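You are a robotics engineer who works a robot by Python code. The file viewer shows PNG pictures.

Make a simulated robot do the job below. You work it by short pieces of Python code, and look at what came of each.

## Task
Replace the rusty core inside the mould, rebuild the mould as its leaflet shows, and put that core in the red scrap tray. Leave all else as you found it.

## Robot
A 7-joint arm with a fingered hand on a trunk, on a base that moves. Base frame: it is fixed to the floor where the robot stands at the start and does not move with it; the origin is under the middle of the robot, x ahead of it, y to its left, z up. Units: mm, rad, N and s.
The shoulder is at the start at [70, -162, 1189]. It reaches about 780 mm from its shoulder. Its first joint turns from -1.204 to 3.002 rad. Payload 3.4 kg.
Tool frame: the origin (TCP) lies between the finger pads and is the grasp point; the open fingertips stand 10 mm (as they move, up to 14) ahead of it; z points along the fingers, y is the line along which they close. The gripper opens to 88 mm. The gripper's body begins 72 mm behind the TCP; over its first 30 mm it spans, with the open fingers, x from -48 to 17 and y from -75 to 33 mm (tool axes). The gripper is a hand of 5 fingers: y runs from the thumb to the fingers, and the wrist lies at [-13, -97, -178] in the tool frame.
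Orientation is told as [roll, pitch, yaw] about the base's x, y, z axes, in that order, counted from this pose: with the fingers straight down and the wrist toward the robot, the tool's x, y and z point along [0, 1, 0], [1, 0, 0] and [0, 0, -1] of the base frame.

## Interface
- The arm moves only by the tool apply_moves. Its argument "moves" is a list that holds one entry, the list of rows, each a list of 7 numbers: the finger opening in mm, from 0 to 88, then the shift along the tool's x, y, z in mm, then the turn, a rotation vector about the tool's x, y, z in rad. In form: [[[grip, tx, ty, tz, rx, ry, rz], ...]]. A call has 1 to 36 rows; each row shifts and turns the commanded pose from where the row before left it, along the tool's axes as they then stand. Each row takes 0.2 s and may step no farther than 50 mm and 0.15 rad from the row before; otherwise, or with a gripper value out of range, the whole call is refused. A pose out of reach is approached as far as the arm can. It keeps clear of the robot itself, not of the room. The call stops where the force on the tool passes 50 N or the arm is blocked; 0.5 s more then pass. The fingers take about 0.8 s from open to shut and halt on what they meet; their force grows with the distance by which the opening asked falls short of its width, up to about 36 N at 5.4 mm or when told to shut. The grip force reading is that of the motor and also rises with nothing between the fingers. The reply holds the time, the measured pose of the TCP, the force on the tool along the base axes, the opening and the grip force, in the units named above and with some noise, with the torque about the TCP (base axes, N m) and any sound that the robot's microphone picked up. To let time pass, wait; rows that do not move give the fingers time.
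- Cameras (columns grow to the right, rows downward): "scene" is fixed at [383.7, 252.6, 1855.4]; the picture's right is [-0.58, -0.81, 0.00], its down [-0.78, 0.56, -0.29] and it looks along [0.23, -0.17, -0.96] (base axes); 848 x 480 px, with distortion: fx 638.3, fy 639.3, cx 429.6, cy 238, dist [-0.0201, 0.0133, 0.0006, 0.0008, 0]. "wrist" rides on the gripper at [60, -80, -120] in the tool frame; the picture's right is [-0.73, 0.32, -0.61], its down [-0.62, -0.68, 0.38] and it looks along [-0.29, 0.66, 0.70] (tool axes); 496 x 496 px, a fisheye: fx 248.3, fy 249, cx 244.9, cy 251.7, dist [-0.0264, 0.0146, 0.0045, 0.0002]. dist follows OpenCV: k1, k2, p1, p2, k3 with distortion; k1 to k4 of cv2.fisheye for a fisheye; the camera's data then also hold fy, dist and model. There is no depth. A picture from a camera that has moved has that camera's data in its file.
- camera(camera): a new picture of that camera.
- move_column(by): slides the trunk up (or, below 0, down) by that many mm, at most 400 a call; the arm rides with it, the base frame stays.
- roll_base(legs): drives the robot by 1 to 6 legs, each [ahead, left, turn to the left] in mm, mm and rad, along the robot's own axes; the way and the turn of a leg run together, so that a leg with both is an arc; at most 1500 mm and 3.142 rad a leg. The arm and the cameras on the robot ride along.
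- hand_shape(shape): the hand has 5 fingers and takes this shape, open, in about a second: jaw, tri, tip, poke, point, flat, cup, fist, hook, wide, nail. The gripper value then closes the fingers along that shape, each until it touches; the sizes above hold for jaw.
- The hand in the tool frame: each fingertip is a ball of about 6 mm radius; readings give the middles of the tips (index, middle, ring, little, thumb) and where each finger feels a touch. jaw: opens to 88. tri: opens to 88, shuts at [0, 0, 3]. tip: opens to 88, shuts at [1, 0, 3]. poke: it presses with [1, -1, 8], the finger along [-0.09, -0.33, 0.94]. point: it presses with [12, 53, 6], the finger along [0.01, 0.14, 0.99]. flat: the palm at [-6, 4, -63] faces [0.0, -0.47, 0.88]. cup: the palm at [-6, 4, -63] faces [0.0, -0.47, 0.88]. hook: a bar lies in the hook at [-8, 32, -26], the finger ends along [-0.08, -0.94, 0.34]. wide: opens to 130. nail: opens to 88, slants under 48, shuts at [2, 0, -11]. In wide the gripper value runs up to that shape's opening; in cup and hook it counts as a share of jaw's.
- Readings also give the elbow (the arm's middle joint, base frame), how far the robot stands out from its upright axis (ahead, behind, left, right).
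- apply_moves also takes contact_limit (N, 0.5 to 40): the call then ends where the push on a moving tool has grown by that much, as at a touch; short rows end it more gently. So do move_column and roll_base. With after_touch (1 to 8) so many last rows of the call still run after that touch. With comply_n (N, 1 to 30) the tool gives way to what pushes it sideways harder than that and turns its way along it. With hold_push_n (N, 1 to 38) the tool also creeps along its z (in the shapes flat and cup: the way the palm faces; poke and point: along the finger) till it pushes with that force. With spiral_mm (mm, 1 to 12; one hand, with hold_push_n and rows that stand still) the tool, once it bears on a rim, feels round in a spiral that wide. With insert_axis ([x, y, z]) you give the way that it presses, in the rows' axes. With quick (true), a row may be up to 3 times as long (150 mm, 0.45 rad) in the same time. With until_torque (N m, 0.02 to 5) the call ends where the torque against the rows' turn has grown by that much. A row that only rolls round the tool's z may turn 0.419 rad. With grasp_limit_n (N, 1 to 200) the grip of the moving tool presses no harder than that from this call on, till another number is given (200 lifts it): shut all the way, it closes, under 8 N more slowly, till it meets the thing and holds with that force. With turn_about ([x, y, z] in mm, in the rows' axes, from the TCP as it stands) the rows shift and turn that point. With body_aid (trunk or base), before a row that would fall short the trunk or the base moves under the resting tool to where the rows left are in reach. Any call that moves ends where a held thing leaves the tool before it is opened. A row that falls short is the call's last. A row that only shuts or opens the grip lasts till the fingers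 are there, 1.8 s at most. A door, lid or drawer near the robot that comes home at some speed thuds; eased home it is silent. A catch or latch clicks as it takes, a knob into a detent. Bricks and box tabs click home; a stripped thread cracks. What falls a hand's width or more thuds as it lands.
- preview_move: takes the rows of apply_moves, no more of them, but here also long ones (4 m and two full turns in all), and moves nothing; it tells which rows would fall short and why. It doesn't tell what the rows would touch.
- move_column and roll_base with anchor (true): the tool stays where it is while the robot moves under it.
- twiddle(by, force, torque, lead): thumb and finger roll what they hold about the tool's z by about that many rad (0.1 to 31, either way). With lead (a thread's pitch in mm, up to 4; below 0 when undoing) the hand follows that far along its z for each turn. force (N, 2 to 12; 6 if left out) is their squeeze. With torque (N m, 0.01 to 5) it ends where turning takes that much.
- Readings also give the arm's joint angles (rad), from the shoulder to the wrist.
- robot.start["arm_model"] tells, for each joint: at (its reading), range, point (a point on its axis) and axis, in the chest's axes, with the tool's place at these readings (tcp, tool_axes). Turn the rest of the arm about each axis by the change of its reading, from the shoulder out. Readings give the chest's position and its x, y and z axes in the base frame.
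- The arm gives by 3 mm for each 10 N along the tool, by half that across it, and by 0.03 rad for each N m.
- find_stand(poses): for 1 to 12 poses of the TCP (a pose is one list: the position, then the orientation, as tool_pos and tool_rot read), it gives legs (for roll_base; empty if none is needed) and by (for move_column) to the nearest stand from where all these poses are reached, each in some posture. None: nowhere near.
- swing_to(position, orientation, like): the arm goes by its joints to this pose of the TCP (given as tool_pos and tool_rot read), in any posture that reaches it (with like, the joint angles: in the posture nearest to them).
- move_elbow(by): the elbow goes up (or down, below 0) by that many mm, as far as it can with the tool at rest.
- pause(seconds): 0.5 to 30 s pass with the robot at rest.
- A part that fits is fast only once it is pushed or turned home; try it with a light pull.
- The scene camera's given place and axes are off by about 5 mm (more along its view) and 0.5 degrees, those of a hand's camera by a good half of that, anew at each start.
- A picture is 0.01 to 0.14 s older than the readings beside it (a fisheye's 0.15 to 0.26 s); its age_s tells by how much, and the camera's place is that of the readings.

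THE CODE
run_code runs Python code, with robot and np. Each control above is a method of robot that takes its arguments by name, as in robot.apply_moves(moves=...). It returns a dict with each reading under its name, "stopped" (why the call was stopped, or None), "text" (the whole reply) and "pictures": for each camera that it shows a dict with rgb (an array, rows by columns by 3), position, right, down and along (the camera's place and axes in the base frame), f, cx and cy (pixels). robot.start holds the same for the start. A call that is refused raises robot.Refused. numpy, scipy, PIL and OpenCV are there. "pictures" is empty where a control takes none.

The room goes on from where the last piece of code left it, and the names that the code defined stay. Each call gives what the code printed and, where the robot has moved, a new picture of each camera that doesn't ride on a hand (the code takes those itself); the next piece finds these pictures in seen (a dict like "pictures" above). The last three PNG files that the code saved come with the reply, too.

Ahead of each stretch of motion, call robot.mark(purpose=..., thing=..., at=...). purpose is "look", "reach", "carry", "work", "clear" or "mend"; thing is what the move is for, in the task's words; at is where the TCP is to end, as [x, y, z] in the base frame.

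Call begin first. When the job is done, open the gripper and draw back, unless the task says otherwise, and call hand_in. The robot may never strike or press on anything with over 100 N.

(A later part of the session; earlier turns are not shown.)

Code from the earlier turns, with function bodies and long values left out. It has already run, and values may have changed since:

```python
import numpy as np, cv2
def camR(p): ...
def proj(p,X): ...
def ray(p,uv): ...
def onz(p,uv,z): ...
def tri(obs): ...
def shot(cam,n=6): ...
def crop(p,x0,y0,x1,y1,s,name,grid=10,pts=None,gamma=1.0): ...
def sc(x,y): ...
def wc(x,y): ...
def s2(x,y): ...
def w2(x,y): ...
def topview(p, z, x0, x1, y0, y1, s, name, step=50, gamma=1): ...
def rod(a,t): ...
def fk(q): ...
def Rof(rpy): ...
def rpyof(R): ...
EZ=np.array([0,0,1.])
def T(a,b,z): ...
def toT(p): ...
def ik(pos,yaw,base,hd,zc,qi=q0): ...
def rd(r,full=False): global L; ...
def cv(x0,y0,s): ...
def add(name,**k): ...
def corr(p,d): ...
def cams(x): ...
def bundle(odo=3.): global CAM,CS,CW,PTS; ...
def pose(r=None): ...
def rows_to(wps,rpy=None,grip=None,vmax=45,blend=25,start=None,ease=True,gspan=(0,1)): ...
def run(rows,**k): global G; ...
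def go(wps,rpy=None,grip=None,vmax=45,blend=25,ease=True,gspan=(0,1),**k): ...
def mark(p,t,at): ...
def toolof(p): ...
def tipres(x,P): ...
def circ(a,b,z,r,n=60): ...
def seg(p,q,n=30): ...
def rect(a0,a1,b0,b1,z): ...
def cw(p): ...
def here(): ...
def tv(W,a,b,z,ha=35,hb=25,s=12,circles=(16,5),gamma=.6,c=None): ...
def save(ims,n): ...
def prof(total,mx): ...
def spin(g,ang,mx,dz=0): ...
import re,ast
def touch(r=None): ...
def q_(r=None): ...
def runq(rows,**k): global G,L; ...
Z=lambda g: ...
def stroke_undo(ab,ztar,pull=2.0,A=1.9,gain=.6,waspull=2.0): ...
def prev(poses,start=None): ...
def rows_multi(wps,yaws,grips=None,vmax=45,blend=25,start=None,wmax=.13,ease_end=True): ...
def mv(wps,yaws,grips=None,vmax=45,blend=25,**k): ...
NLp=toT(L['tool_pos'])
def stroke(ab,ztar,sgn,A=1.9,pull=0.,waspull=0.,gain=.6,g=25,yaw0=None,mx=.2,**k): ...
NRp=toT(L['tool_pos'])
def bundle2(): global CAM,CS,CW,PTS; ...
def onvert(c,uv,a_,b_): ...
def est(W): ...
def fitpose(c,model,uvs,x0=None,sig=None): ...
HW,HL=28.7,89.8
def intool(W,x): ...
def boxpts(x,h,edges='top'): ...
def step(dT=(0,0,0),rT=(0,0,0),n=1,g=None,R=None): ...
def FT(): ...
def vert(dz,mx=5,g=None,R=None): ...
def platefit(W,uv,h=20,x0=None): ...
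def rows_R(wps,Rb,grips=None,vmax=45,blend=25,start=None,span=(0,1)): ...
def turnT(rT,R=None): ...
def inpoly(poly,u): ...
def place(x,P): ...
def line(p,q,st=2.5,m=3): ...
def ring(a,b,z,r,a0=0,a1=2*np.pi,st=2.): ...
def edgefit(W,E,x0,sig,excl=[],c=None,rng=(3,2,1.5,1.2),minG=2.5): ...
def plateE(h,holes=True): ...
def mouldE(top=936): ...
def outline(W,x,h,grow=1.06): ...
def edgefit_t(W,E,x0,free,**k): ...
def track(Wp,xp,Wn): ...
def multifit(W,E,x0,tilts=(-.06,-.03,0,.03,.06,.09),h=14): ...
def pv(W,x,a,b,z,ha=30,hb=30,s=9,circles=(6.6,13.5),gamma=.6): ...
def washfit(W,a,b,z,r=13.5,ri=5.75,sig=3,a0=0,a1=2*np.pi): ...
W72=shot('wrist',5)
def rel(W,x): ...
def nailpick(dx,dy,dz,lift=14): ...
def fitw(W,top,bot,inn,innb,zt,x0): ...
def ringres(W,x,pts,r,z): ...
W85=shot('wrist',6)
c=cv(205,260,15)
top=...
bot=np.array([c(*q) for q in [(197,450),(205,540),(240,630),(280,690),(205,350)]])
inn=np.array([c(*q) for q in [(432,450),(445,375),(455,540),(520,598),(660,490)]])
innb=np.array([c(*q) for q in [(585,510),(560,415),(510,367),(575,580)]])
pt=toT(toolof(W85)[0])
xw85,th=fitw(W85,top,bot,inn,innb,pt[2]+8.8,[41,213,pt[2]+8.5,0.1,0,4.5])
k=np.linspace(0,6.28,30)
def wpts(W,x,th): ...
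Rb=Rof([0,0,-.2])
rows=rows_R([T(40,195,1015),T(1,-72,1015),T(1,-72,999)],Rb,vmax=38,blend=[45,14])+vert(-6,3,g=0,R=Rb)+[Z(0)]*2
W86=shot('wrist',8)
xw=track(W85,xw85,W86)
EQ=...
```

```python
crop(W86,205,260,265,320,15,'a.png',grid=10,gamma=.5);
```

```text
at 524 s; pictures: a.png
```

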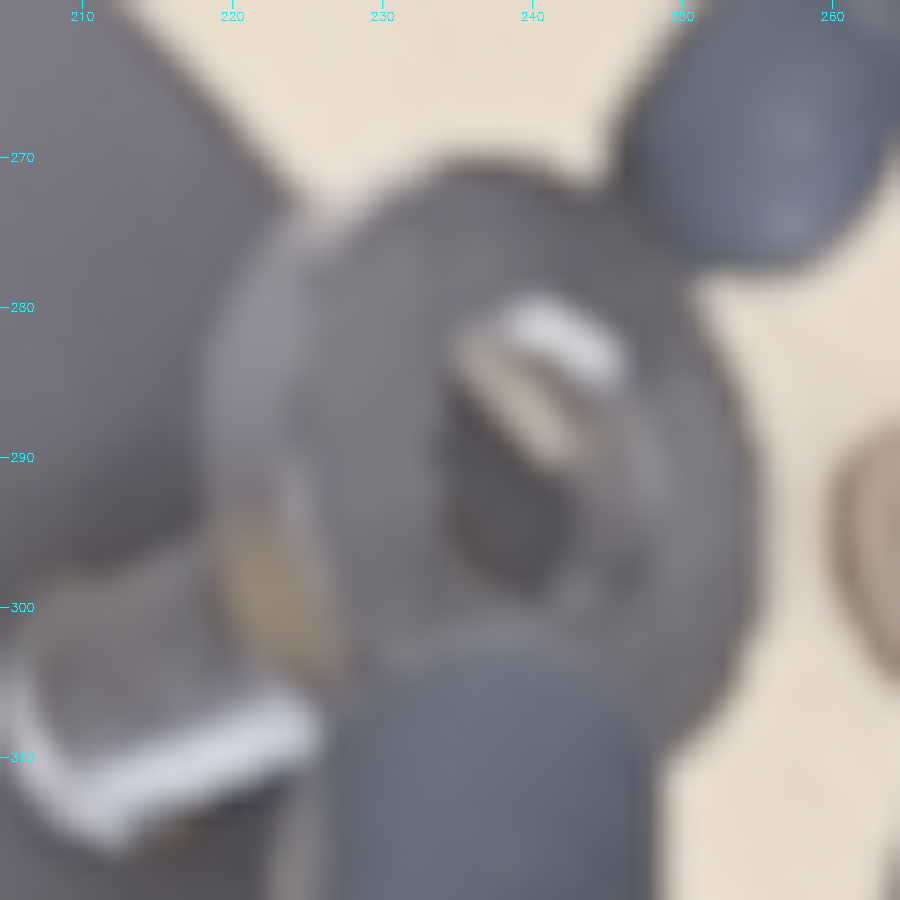

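```python
c=cv(205,260,15)
top=np.array([c(*q) for q in [(305,330),(330,245),(400,180),(480,153),(580,182),(700,310),(750,420),(770,520),(755,640),(715,730),(300,450),(330,580)]])
bot=np.array([c(*q) for q in [(197,420),(215,320),(270,230),(215,560),(250,640)]])
inn=np.array([c(*q) for q in [(440,450),(447,380),(455,540),(520,598),(660,490)]])
innb=np.array([c(*q) for q in [(582,510),(560,405),(510,360)]])
pt=toT(toolof(W86)[0]);print(pt)
xw86,th=fitw(W86,top,bot,inn,innb,pt[2]+8.3,[-1,-68,pt[2]+8.5,0.1,0,4.5])
print(intool(W86,xw86),'bottom centre',toT(place(xw86,np.array([[0,0,-th]]))[0]))
xp,pp=edgefit(W86,EQ,[-1.5,2.3,969.8,0,0,0],[2,2,.5,.002,.002,.004],rng=(2,1.5,1.2))
print('stud',toT(place(xp,np.array([[0,-72.3,23.]]))[0]))
crop(W86,195,260,265,330,13,'a.png',grid=10,gamma=.6,pts=np.r_[wpts(W86,xw86,th),proj(cw(W86),np.array(circ(-1.5,-70,970,6,30)+circ(-1.5,-70,981,5,30)+circ(-1.5,-70,992.8,5,30)))]);
```

```text
[  0.55221462 -70.8980449  995.27391707]
[   0.65  -69.17 1002.26    0.14    0.04    4.44] [0.87 0.32 1.03 0.02 0.01 0.2 ] [-1.1 -0.  -1.3 -1.1 -1.5 -2.  -1.  -0.  -0.8 -0.6 -1.6 -1.7  2.3  2.1  1.2  2.   1.2 -0.2  0.6  0.7 -0.7  2.2  2.3  3.8  2.4 -0.9  0.5  0.1 -0.6]
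[ 1.69  0.46 -6.98] bottom centre [  0.45522038 -68.52925639 997.87523463]
fit [ -1.65    1.328 970.238   0.      0.001  -0.   ] sd [0.089 0.288 0.217 0.002 0.001 0.001] n 164 rms 0.42
stud [ -1.65123033 -70.97286925 993.23503007]
at 524 s; pictures: a.png
```

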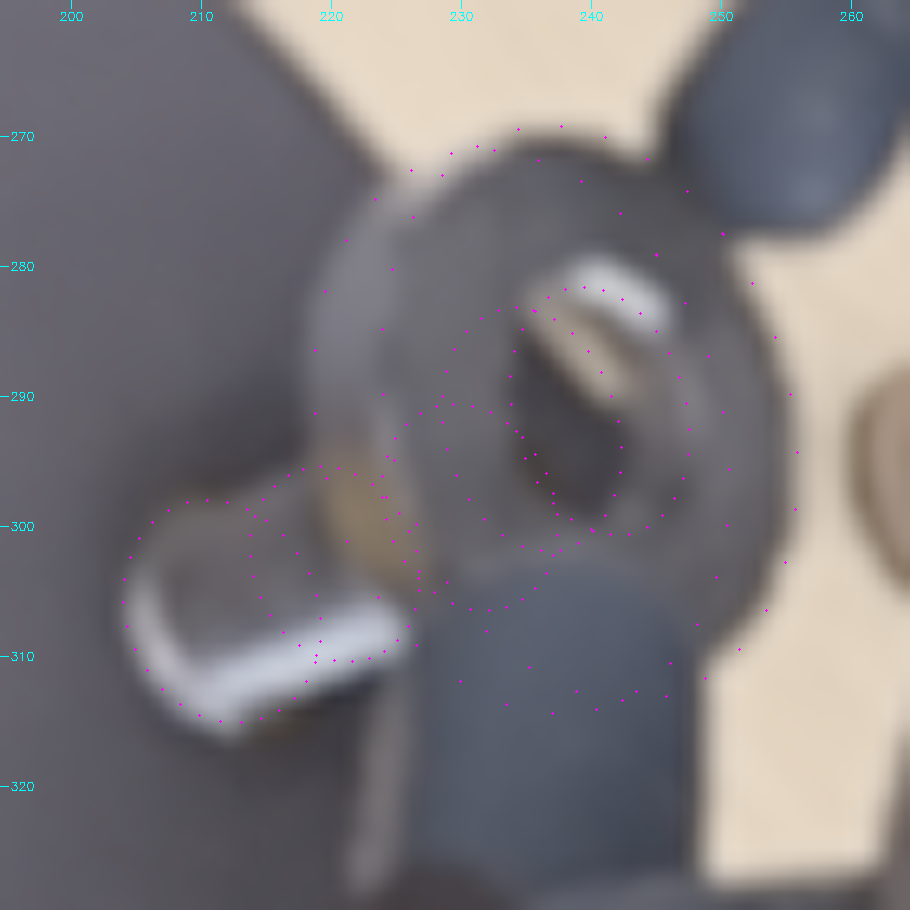

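```python
R=pose()[1]
p86=toT(est(W86)[0])
rd(runq(step((-.6,-2.3,-2.5),n=2,g=0,R=R)+[Z(0)]))
W87=shot('wrist',3)
print(toT(est(W87)[0])-p86)
xp2,pp=edgefit(W87,EQ,xp,[2,2,.5,.002,.002,.004],rng=(2,1.5,1.2))
print('stud in tool',intool(W86,toT(place(xp,np.array([[0,-72.3,23.]]))[0])),intool(W87,toT(place(xp2,np.array([[0,-72.3,23.]]))[0])))
crop(W87,195,260,265,330,13,'a.png',grid=10,gamma=.6,pts=np.r_[proj(cw(W87),np.array(circ(-1.5,-70.3,970,6,30)+circ(-1.5,-70.3,992.8,5,30)))]);
```

```text
t 524.2 [  2.  -73.3 993.6] [-0.002, -0.006, -0.205] F [0.8, 0.1, 0.6] tq [-0.02, 0.0, -0.04] w 19.5 gf 2.8 [[2.0, 12.8, -5.8], None, None, None, [3.4, -14.2, -4.9]] None
t 524.2 T [  2.  -73.3 993.6] rot [-0.002, -0.006, -0.205] F [0.8, 0.1, 0.6] tq [-0.02, 0.0, -0.04] w 19.5 gf 2.8 stop None
    ['touch: [[2.0, 12.8, -5.8], -, -, -, [3.4, -14.2, -4.9]]', "joints allow a turn about the tool's z of: [1.92, -0.524]"]
[ 1.63402506 -1.72636959 -2.77560967]
fit [ -1.219   0.951 968.544   0.001   0.001  -0.003] sd [0.093 0.334 0.227 0.002 0.001 0.001] n 169 rms 0.43
stud in tool [ 0.35 -2.19  2.03] [ 1.04 -3.14  0.25]
at 524 s; pictures: scene, a.png
```

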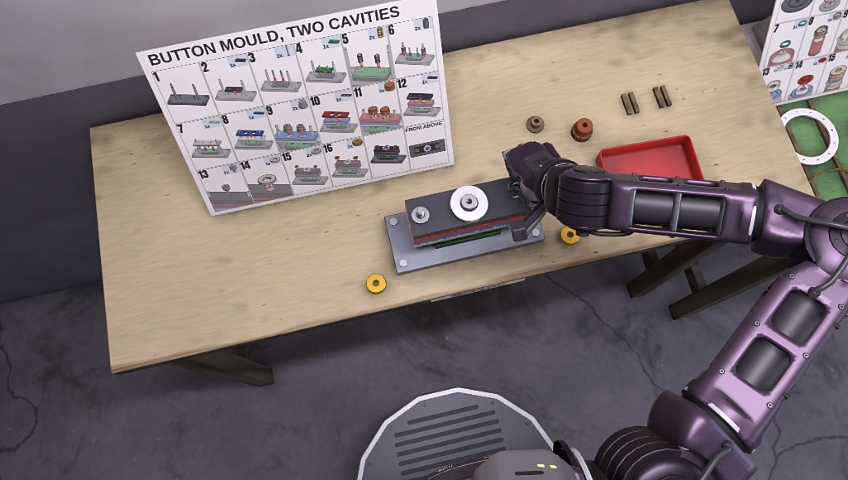

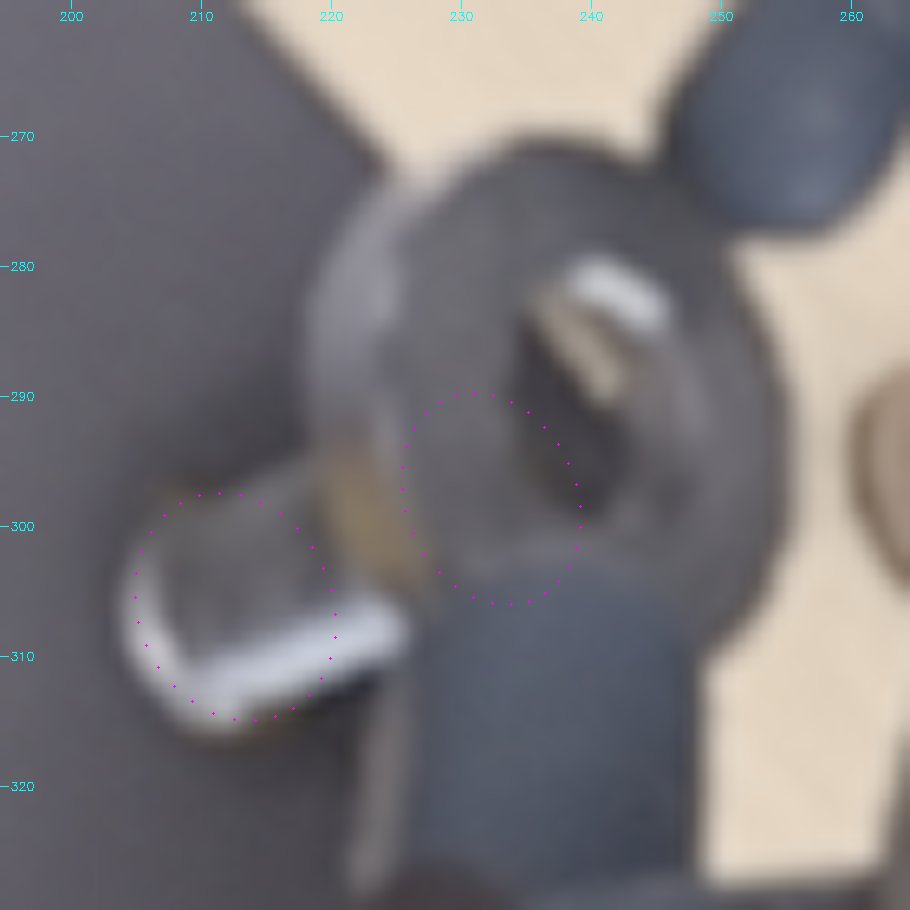

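```python
R=pose()[1]
rd(runq(step((-1.9,0,-1.2),n=1,g=0,R=R)+[Z(0),Z(0)]))
W88=shot('wrist',4)
print(toT(est(W88)[0]))
xp2,pp=edgefit(W88,EQ,xp,[2,2,.5,.002,.002,.004],rng=(2,1.5,1.2))
print('stud in tool',intool(W88,toT(place(xp2,np.array([[0,-72.3,23.]]))[0])),intool(W88,[-1.5,-70.3,992.8]))
crop(W88,195,260,265,330,13,'a.png',grid=10,gamma=.6,pts=np.r_[proj(cw(W88),np.array(circ(-1.5,-70.3,970,6,30)+circ(-1.5,-70.3,992.8,5,30)))]);
```

```text
t 524.9 [ -1.5 -73.6 992.2] [-0.002, -0.006, -0.203] F [0.03, 0.12, -0.43] tq [0.02, 0.02, -0.03] w 19.5 gf 2.8 [[1.1, 11.9, -4.3], None, None, None, [3.7, -13.4, -5.2]] None
t 524.9 T [ -1.5 -73.6 992.2] rot [-0.002, -0.006, -0.203] F [0.2, 0.4, -0.5] tq [0.02, 0.02, -0.03] w 19.5 gf 2.8 stop None
    ['mean force: [0.03, 0.12, -0.43]', 'touch: [[1.1, 11.9, -4.3], -, -, -, [3.7, -13.4, -5.2]]', "joints allow a turn about the tool's z of: [1.92, -0.524]"]
[ -2.4850747  -73.05240743 991.51700546]
fit [ -3.262   1.487 969.872   0.001   0.018  -0.   ] sd [0.141 0.375 0.319 0.002 0.003 0.001] n 120 rms 0.37
stud in tool [ 1.53  0.92 -1.96] [ 1.8   2.34 -1.95]
at 525 s; pictures: scene, a.png
```

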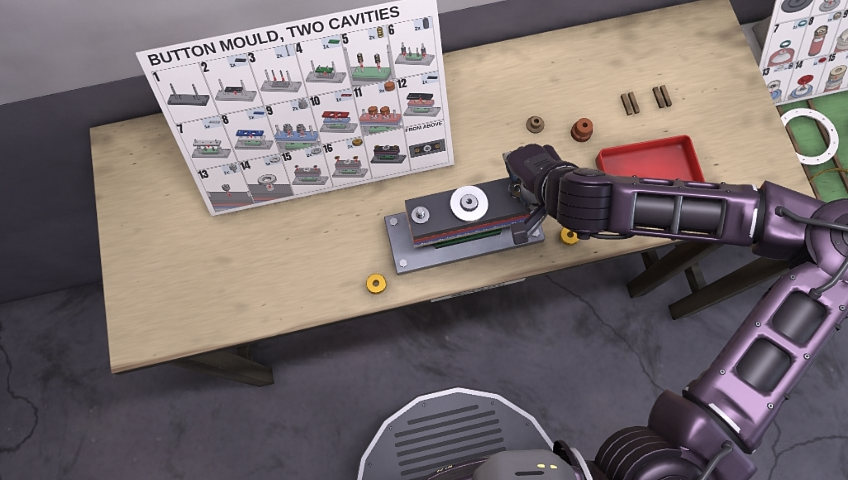

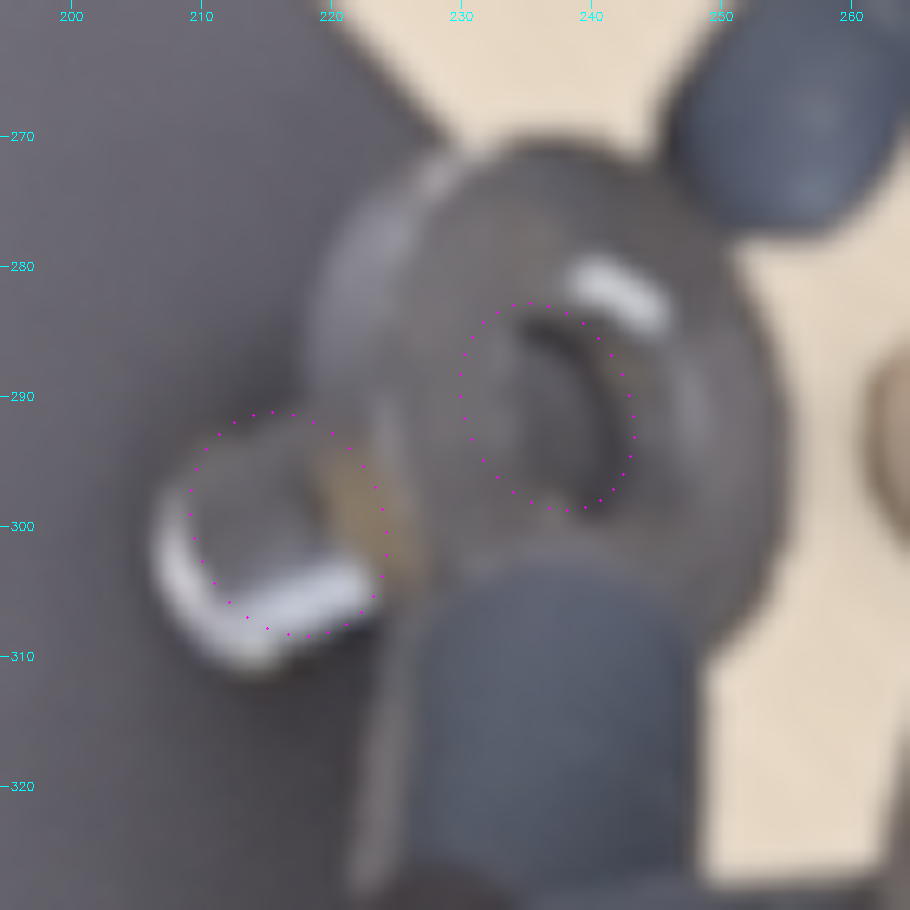

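```python
R=pose()[1]
rows=step((.2,0,-7.5),n=5,g=0,R=R)+vert(-19,4,g=0,R=R)
rd(runq(rows,contact_limit=3));FT()
W89=shot('wrist',4)
crop(W89,170,230,290,350,7,'a.png',grid=10,gamma=.6);
```

```text
t 526.3 [ -1.3 -73.4 988.8] [-0.002, -0.006, -0.203] F [-0.2, -1.1, 0.3] tq [-0.01, 0.02, 0.01] w 20.2 gf 3.9 [[1.1, 11.6, -6.3], None, None, None, [3.4, -12.7, -5.8]] stopped in row 4: the force on the tool changed by as much as was asked; the commanded pose now lies on the row's line, as far along as the tool got
t 526.3 T [ -1.3 -73.4 988.8] rot [-0.002, -0.006, -0.203] F [-0.2, -1.1, 0.3] tq [-0.01, 0.02, 0.01] w 20.2 gf 3.9 stop stopped in row 4: the force on the tool changed by as much as was asked; the commanded pose now lies on the row's line, as far along as the tool got
    ['touch: [[1.1, 11.6, -6.3], -, -, -, [3.4, -12.7, -5.8]]', "joints allow a turn about the tool's z of: [2.094, -0.524]", "stopped in row 4: the force on the tool changed by as much as was asked; the commanded pose now lies on the row's line, as far along as the tool got"]
   F(e1,e2,z) [ 0.2 -1.1  0.3] T [-0.02  0.01  0.01]
at 526 s; pictures: scene, a.png
```

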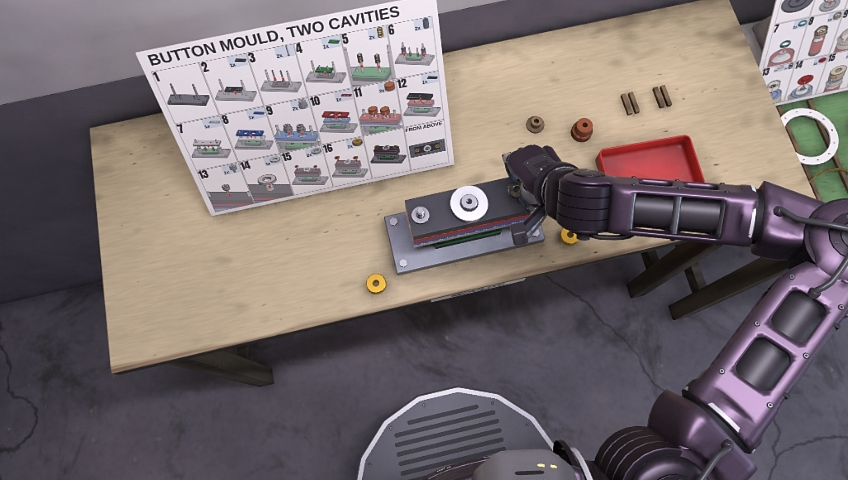

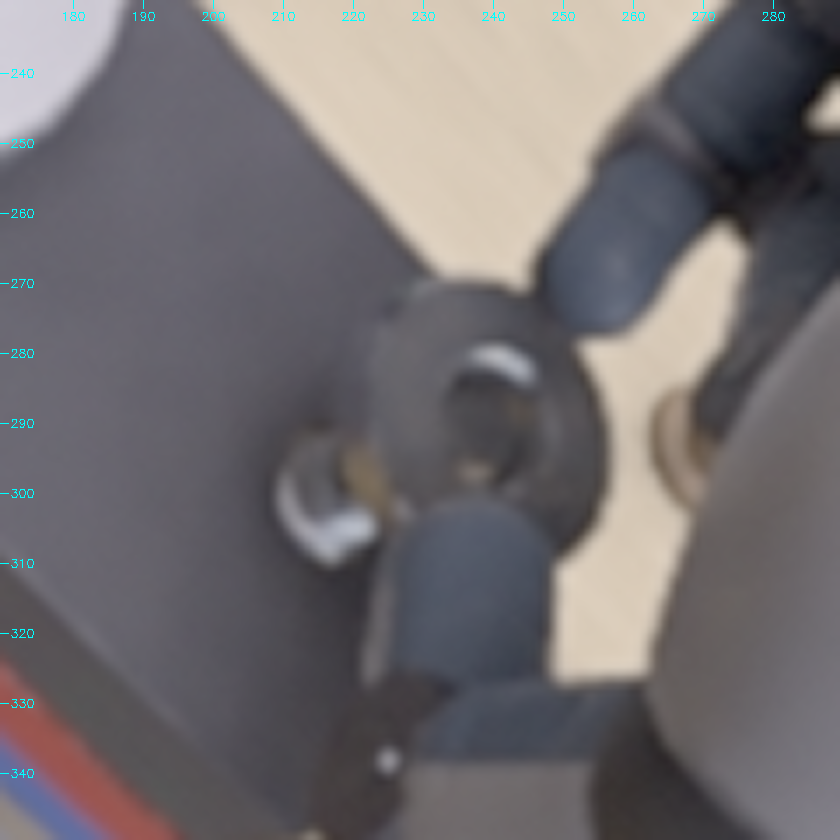

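```python
R=pose()[1]
rows=step((.4,-.6,-1),n=1,g=0,R=R)+step((0,0,-4.5),n=3,g=0,R=R)+vert(-17.5,4,g=0,R=R)
rd(runq(rows,contact_limit=3.5));FT()
W90=shot('wrist',4)
crop(W90,170,230,290,350,7,'a.png',grid=10,gamma=.6);
```

```text
t 527.5 [ -3.2 -75.  987.5] [-0.002, -0.006, -0.203] F [1.3, 0.2, 0.1] tq [-0.05, 0.01, 0.06] w 19.6 gf 6.0 [[1.3, 12.7, -5.8], None, None, None, [2.6, -12.7, -5.3]] stopped in row 4: the force on the tool changed by as much as was asked; the commanded pose now lies on the row's line, as far along as the tool got
t 527.5 T [ -3.2 -75.  987.5] rot [-0.002, -0.006, -0.203] F [1.3, 0.2, 0.1] tq [-0.05, 0.01, 0.06] w 19.6 gf 6.0 stop stopped in row 4: the force on the tool changed by as much as was asked; the commanded pose now lies on the row's line, as far along as the tool got
    ['touch: [[1.3, 12.7, -5.8], -, -, -, [2.6, -12.7, -5.3]]', "joints allow a turn about the tool's z of: [2.094, -0.524]", "stopped in row 4: the force on the tool changed by as much as was asked; the commanded pose now lies on the row's line, as far along as the tool got"]
   F(e1,e2,z) [1.1 0.7 0.1] T [-0.05 -0.01  0.06]
at 528 s; pictures: scene, a.png
```

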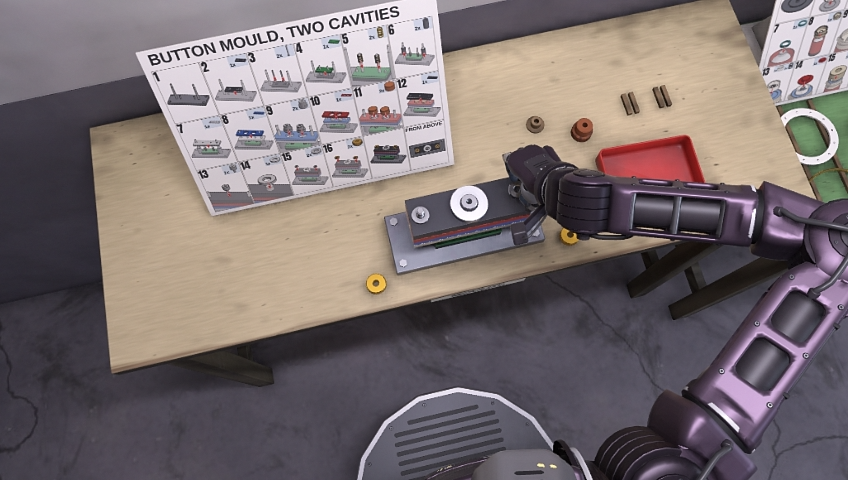

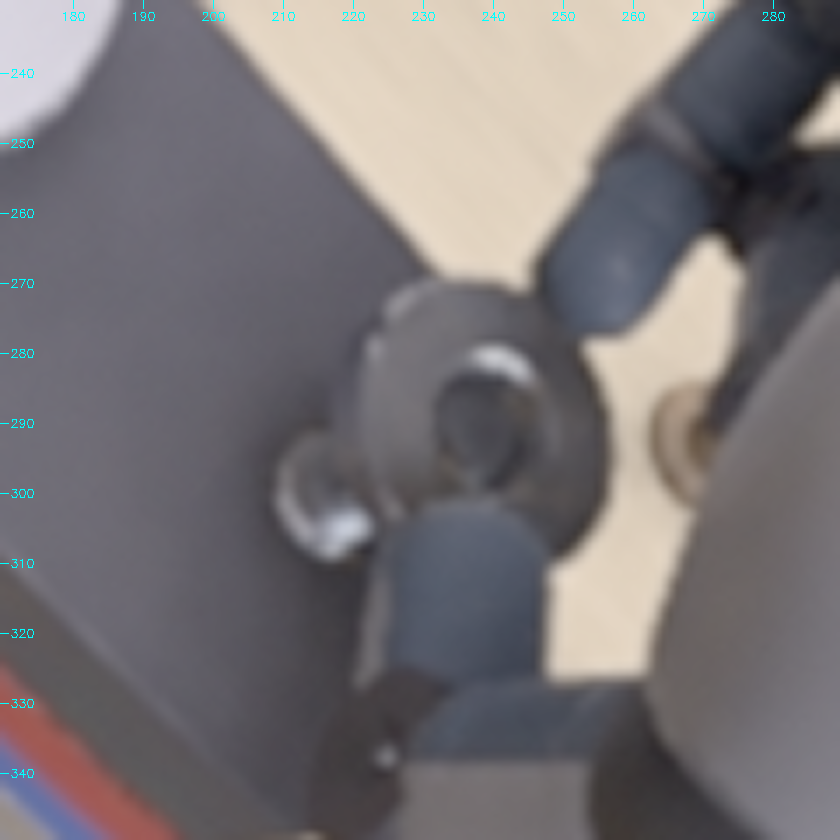

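```python
R=pose()[1]
rd(runq(step((1.5,.8,-.3),n=1,g=0,R=R)+[Z(0),Z(0)]));FT()
rd(runq(step((0,0,-5),n=4,g=0,R=R),contact_limit=4));FT()
W91=shot('wrist',4)
crop(W91,200,250,280,330,11,'a.png',grid=10,gamma=.5);
```

```text
t 528.2 [ -1.  -72.4 988.6] [-0.002, -0.006, -0.203] F [0.2, -1.69, 1.17] tq [-0.02, 0.05, -0.01] w 19.6 gf 5.9 [[0.4, 12.1, -5.6], None, None, None, [2.5, -13.8, -5.0]] None
t 528.2 T [ -1.  -72.4 988.6] rot [-0.002, -0.006, -0.203] F [0.0, -0.9, 1.9] tq [-0.02, 0.05, -0.01] w 19.6 gf 5.9 stop None
    ['mean force: [0.2, -1.69, 1.17]', 'touch: [[0.4, 12.1, -5.6], -, -, -, [2.5, -13.8, -5.0]]', "joints allow a turn about the tool's z of: [2.094, -0.524]"]
   F(e1,e2,z) [ 0.8 -1.5  1.2] T [-0.04  0.04 -0.01]
t 529.3 [ -1.4 -72.6 984.1] [-0.002, -0.006, -0.205] F [-0.2, -1.9, 0.6] tq [-0.01, 0.0, 0.0] w 20.0 gf 6.1 [[0.1, 11.9, -6.1], None, None, None, [2.1, -13.1, -5.8]] None
t 529.3 T [ -1.4 -72.6 984.1] rot [-0.002, -0.006, -0.205] F [-0.2, -1.9, 0.6] tq [-0.01, 0.0, 0.0] w 20.0 gf 6.1 stop None
    ['touch: [[0.1, 11.9, -6.1], -, -, -, [2.1, -13.1, -5.8]]', "joints allow a turn about the tool's z of: [2.094, -0.524]"]
   F(e1,e2,z) [ 0.5 -1.8  0.6] T [-0.01 -0.    0.  ]
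at 529 s; pictures: scene, a.png
```

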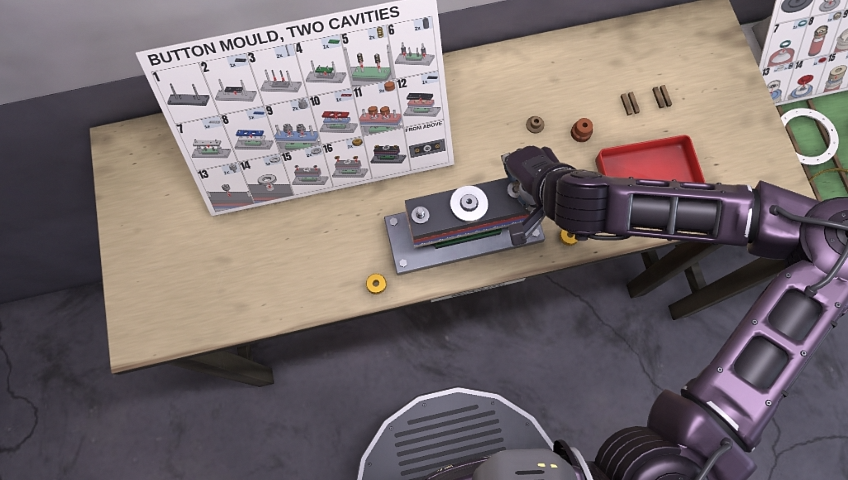

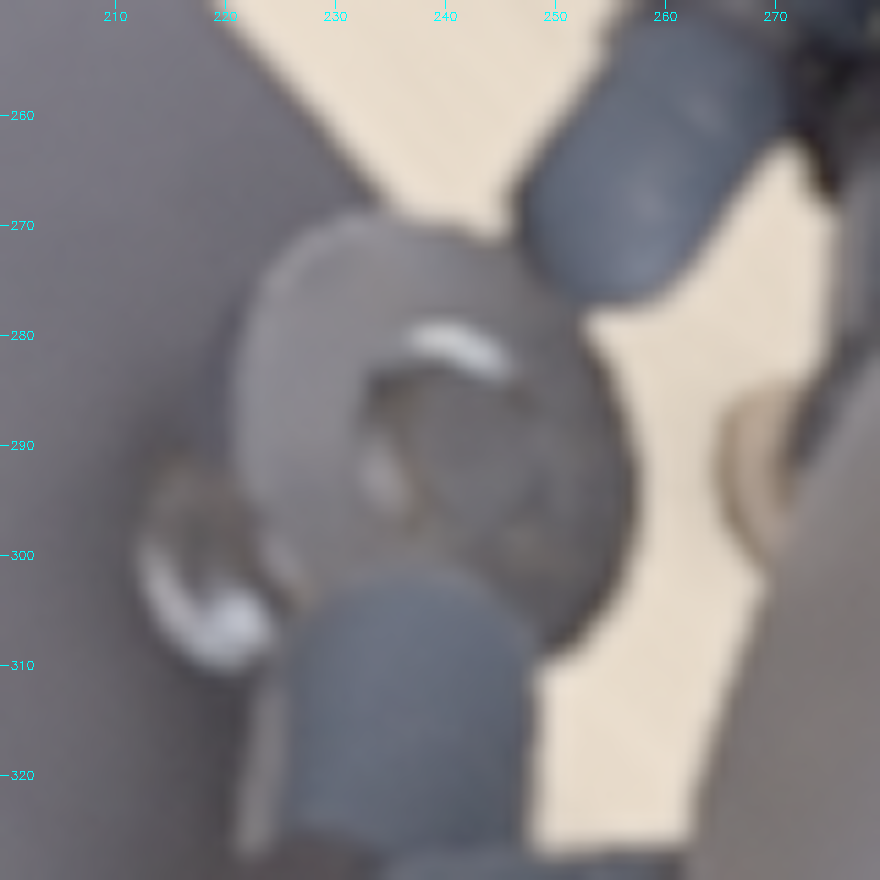

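```python
R=pose()[1]
rd(runq(step((.2,-.5,-2),n=1,g=0,R=R)+vert(-16.5,4,g=0,R=R),contact_limit=4));FT()
W92=shot('wrist',4)
crop(W92,170,230,290,350,7,'a.png',grid=10,gamma=.6);
S92=shot('scene',6)
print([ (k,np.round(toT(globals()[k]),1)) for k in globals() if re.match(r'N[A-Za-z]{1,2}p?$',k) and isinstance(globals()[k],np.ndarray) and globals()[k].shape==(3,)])
```

```text
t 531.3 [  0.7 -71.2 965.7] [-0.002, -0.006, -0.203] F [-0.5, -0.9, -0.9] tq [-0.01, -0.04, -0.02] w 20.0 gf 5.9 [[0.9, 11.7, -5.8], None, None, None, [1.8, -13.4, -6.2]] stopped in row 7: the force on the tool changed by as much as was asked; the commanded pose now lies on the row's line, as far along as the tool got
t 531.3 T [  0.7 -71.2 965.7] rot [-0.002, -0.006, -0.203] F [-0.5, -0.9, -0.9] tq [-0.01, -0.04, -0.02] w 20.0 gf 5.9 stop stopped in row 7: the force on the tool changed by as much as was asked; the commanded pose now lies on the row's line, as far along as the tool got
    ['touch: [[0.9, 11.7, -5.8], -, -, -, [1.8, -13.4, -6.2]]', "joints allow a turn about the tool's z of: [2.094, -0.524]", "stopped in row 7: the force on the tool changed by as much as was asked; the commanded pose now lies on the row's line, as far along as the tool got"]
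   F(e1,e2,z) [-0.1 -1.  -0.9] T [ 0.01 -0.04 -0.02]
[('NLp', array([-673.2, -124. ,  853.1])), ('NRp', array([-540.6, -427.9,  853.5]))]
at 531 s; pictures: scene, a.png
```

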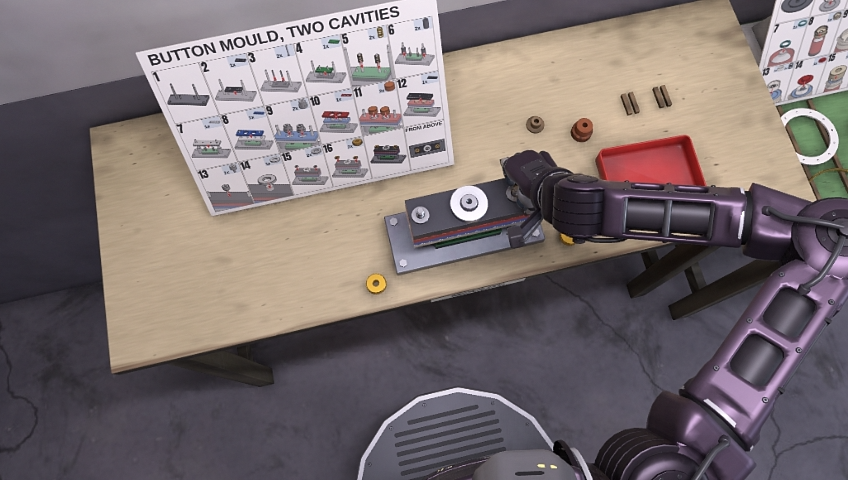

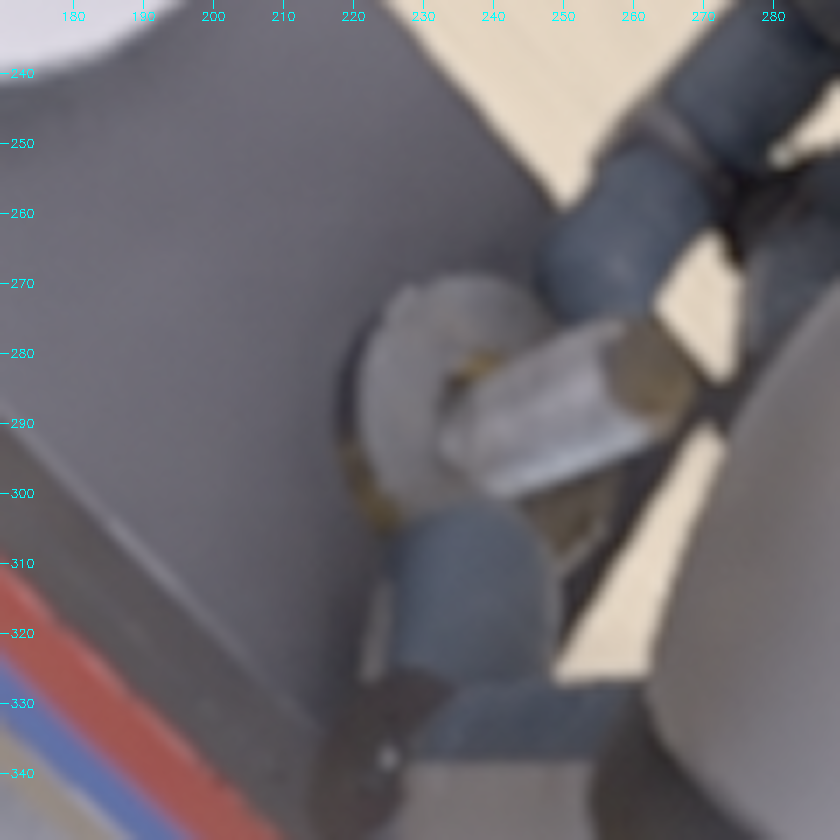

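```python
print(NLp,NRp)
for yaw in (.2,0,-.3):
    prev([(T(0,-71,1010),-.2),(T(-53,-166,1000),yaw),(T(-53,-166,853),yaw),(T(-53,-166,1020),yaw),(T(-1.5,-70,1020),.2),(T(-1.5,-70,990),.2)])
save([tv(W86,-53,-166,855.7,ha=30,hb=30,s=8),tv(W72,-60,166,855.7,ha=30,hb=30,s=8)],'a.png')
ims=[]
for n in range(0,12):
    Wn=globals()['W%d'%n];print(n,toT(toolof(Wn)[0]).round(1),rpyof(toolof(Wn)[1]).round(2))
    ims.append(crop(Wn,180,220,300,340,2,None,grid=0,gamma=.7))
save(np.vstack([np.hstack(ims[:6]),np.hstack(ims[6:])]),'b.png')
```

```text
[-59.95701624 165.77688682 853.1       ] [ -53.82773352 -165.75000786  853.5       ]
would fall short: row 4 (row 4: joint 3, 7 at its end (1 is at the shoulder); short by 11.0 mm and 0.0 rad; another posture of the arm reaches the last pose; with body_aid the robot looks for a place from which the rows are in reach)

every row is in reach

every row is in reach

0 [-176.8    1.6 1105.9] [0. 0. 0.]
1 [ -21.2  181.5 1106.5] [ 0.   0.  -0.4]
2 [  -2.5   75.9 1023.2] [-0.    0.   -0.39]
3 [ -3.   76.6 986.2] [ 0.01  0.   -0.39]
4 [ -4.   74.5 987. ] [ 0.01  0.   -0.39]
5 [ -1.9  73.2 989.3] [-0.    0.01 -0.38]
6 [ -1.5  74.4 991.2] [0.   0.   0.13]
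7 [ -2.   72.2 990.2] [ 0.    0.   -1.71]
8 [ -1.4  75.1 993.4] [0.   0.   0.43]
9 [   0.    73.1 1015.6] [0.   0.   0.42]
10 [ -54.3 -165.7  852.6] [ 0.01 -0.   -0.39]
11 [   0.1    1.9 1003.8] [ 0.    0.   -0.39]
at 531 s; pictures: scene, a.png, b.png
```

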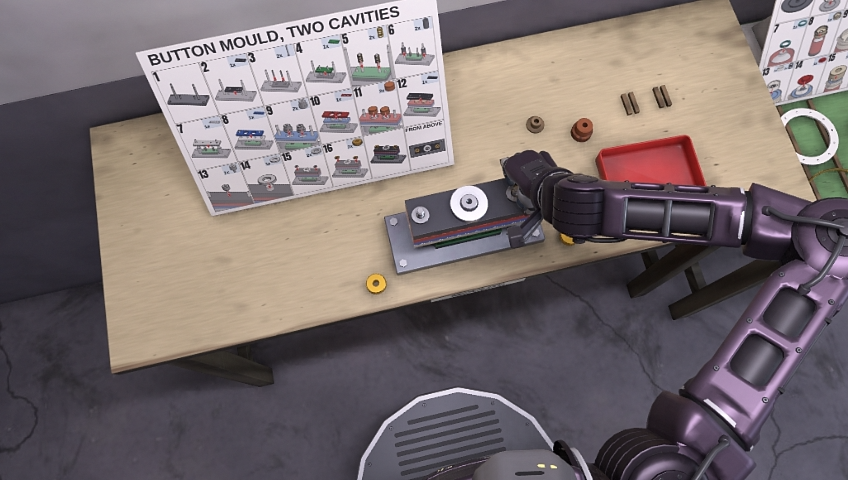

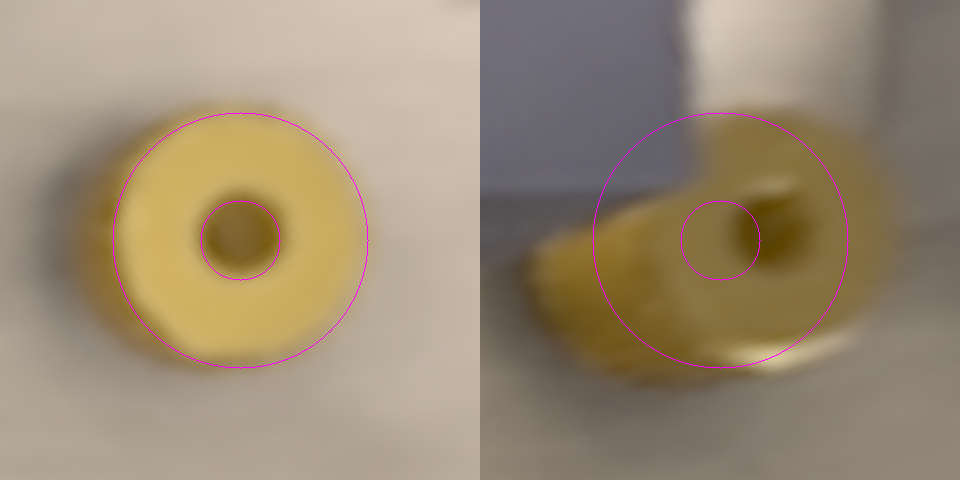

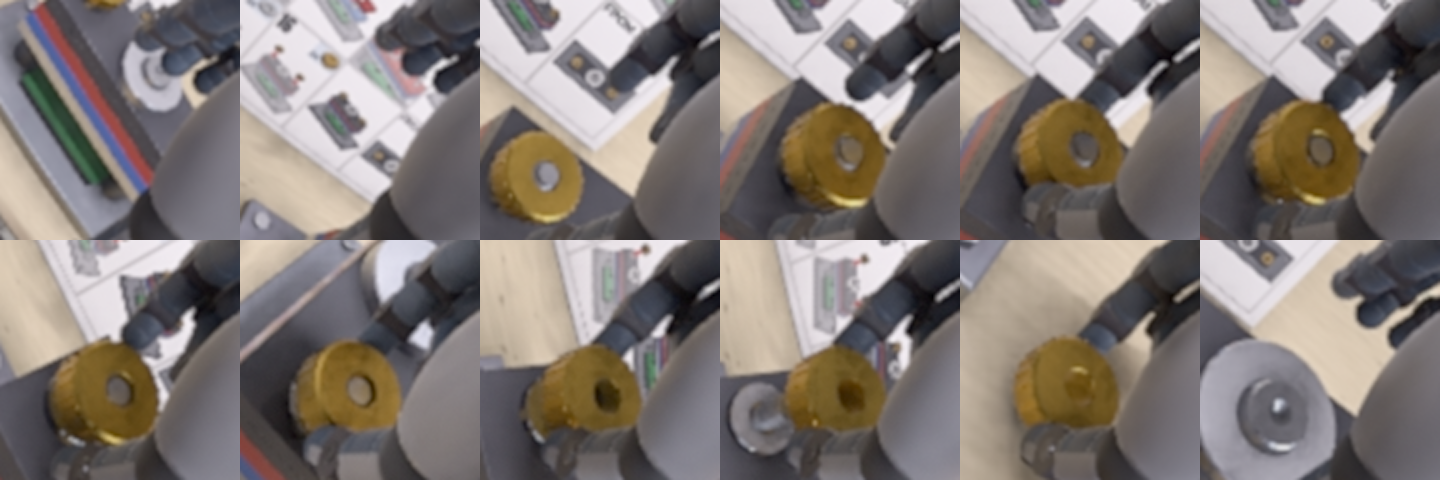

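```python
mark('clear','right washer',T(0,-71,1005))
rd(runq([Z(28),Z(38)]))
mark('reach','right nut',T(-53.3,-166.3,853.5))
p=pose()[0];Rb=Rof([0,0,-.05])
rows=rows_R([p+EZ*45,T(-53.3,-166.3,1005),T(-53.3,-166.3,900)],Rb,vmax=40,blend=[10,35],span=(.2,.8))
rd(runq(rows))
rd(robot.hand_shape(shape='tip'));G=88
R=pose()[1]
ws=prof(-26,9);rows=[]
for i,w in enumerate(ws): rows+=step((0,0,-26*w),g=float(np.interp(i,[0,len(ws)-2],[60,46])),R=R)
rd(runq(rows+[Z(46),Z(46)]));print(L['fingertips'])
W93=shot('wrist',5)
def nutfit(W,a,b,z,sig=3):
    return edgefit(W,ring(0,0,0,15.8,st=1.5)+ring(0,0,0,5,st=1.2),[a,b,z,0,0,0],[sig,sig,.01,1e-4,1e-4,1e-4],rng=(3,2,1.5,1.2))
xn,pts=nutfit(W93,-53,-166,857)
print(intool(W93,xn))
crop(W93,160,220,320,380,5,'a.png',grid=20,gamma=.8,pts=pts);
```

```text
t 532.9 [  1.1 -71.  965.9] [-0.002, -0.006, -0.203] F [-0.17, -0.19, -0.09] tq [0.02, -0.02, 0.0] w 37.9 gf 0.0 None None
t 532.9 T [  1.1 -71.  965.9] rot [-0.002, -0.006, -0.203] F [-0.8, 0.0, -0.2] tq [0.02, -0.02, 0.0] w 37.9 gf 0.0 stop None
    ['mean force: [-0.17, -0.19, -0.09]', "joints allow a turn about the tool's z of: [2.094, -0.524]"]
t 535.9 [ -53.2 -168.5  903. ] [0.003, -0.001, -0.051] F [-0.5, 0.3, 0.2] tq [-0.02, 0.02, -0.02] w 38.0 gf 0.1 None None
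t 535.9 T [ -53.2 -168.5  903. ] rot [0.003, -0.001, -0.051] F [-0.5, 0.3, 0.2] tq [-0.02, 0.02, -0.02] w 38.0 gf 0.1 stop None
    ["joints allow a turn about the tool's z of: [0.873, -0.175]"]
t 536.8 T [ -53.2 -168.5  903. ] rot [0.003, -0.001, -0.051] F [0.1, -0.2, -0.7] tq [0.0, 0.01, 0.0] w 78.0 gf 0.0 stop None
t 538.6 [ -54.2 -167.5  876.3] [0.003, -0.001, -0.051] F [0.14, 0.19, -0.05] tq [0.02, 0.0, 0.03] w 45.1 gf 0.0 None None
t 538.6 T [ -54.2 -167.5  876.3] rot [0.003, -0.001, -0.051] F [0.4, 0.1, -0.7] tq [0.02, 0.0, 0.03] w 45.1 gf 0.0 stop None
    ['mean force: [0.14, 0.19, -0.05]', "joints allow a turn about the tool's z of: [0.873, -0.175]"]
[[0.6, 28.6, 3.2], [-8.0, -2.7, -39.3], [-21.2, -5.8, -46.0], [-31.2, -7.1, -51.9], [-0.3, -29.3, 2.0]]
fit [ -51.509 -165.039  857.001   -0.      -0.       0.   ] sd [0.061 0.065 0.01  0.    0.    0.   ] n 81 rms 0.5
[ 1.92  4.02 19.78]
at 539 s; pictures: scene, a.png
```

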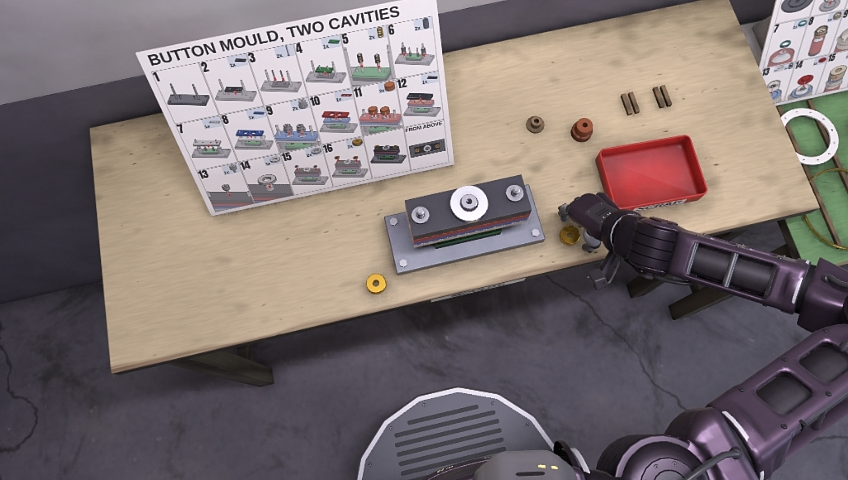

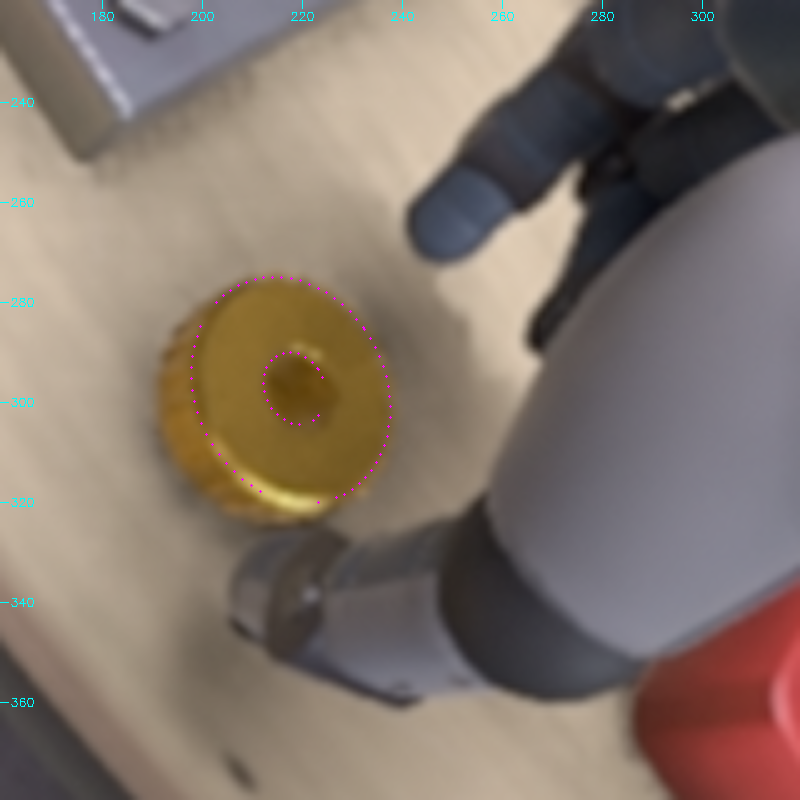

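```python
dx,dy,dz=1.6,3.5,22.8
rd(runq([[46,dx*.4,dy*.4,dz*.2,0,0,0],[46,dx*.4,dy*.4,dz*.3,0,0,0],[46,dx*.2,dy*.2,dz*.27,0,0,0],[44,0,0,dz*.16,0,0,0],[42,0,0,dz*.07,0,0,0],Z(42)]))
W94=shot('wrist',5)
xn,pts=nutfit(W94,xn[0],xn[1],857.3)
print(intool(W94,xn),L['fingertips'])
crop(W94,180,230,300,350,7,'a.png',grid=20,gamma=.8,pts=pts);
```

```text
t 540.0 [ -51.2 -165.5  852.3] [0.003, -0.001, -0.051] F [0.7, 0.1, -0.2] tq [-0.03, 0.01, 0.0] w 41.7 gf 0.1 None None
t 540.0 T [ -51.2 -165.5  852.3] rot [0.003, -0.001, -0.051] F [0.7, 0.1, -0.2] tq [-0.03, 0.01, 0.0] w 41.7 gf 0.1 stop None
    ["joints allow a turn about the tool's z of: [5.585, -0.175]"]
fit [ -53.735 -164.85   857.3     -0.      -0.       0.   ] sd [0.065 0.067 0.01  0.    0.    0.   ] n 63 rms 0.52
[ 1.37 -1.03 -5.53] [[-0.6, 25.8, 3.0], [-7.1, -3.8, -38.7], [-21.2, -5.8, -46.0], [-30.1, -7.0, -51.5], [0.3, -26.8, 3.2]]
at 540 s; pictures: scene, a.png
```

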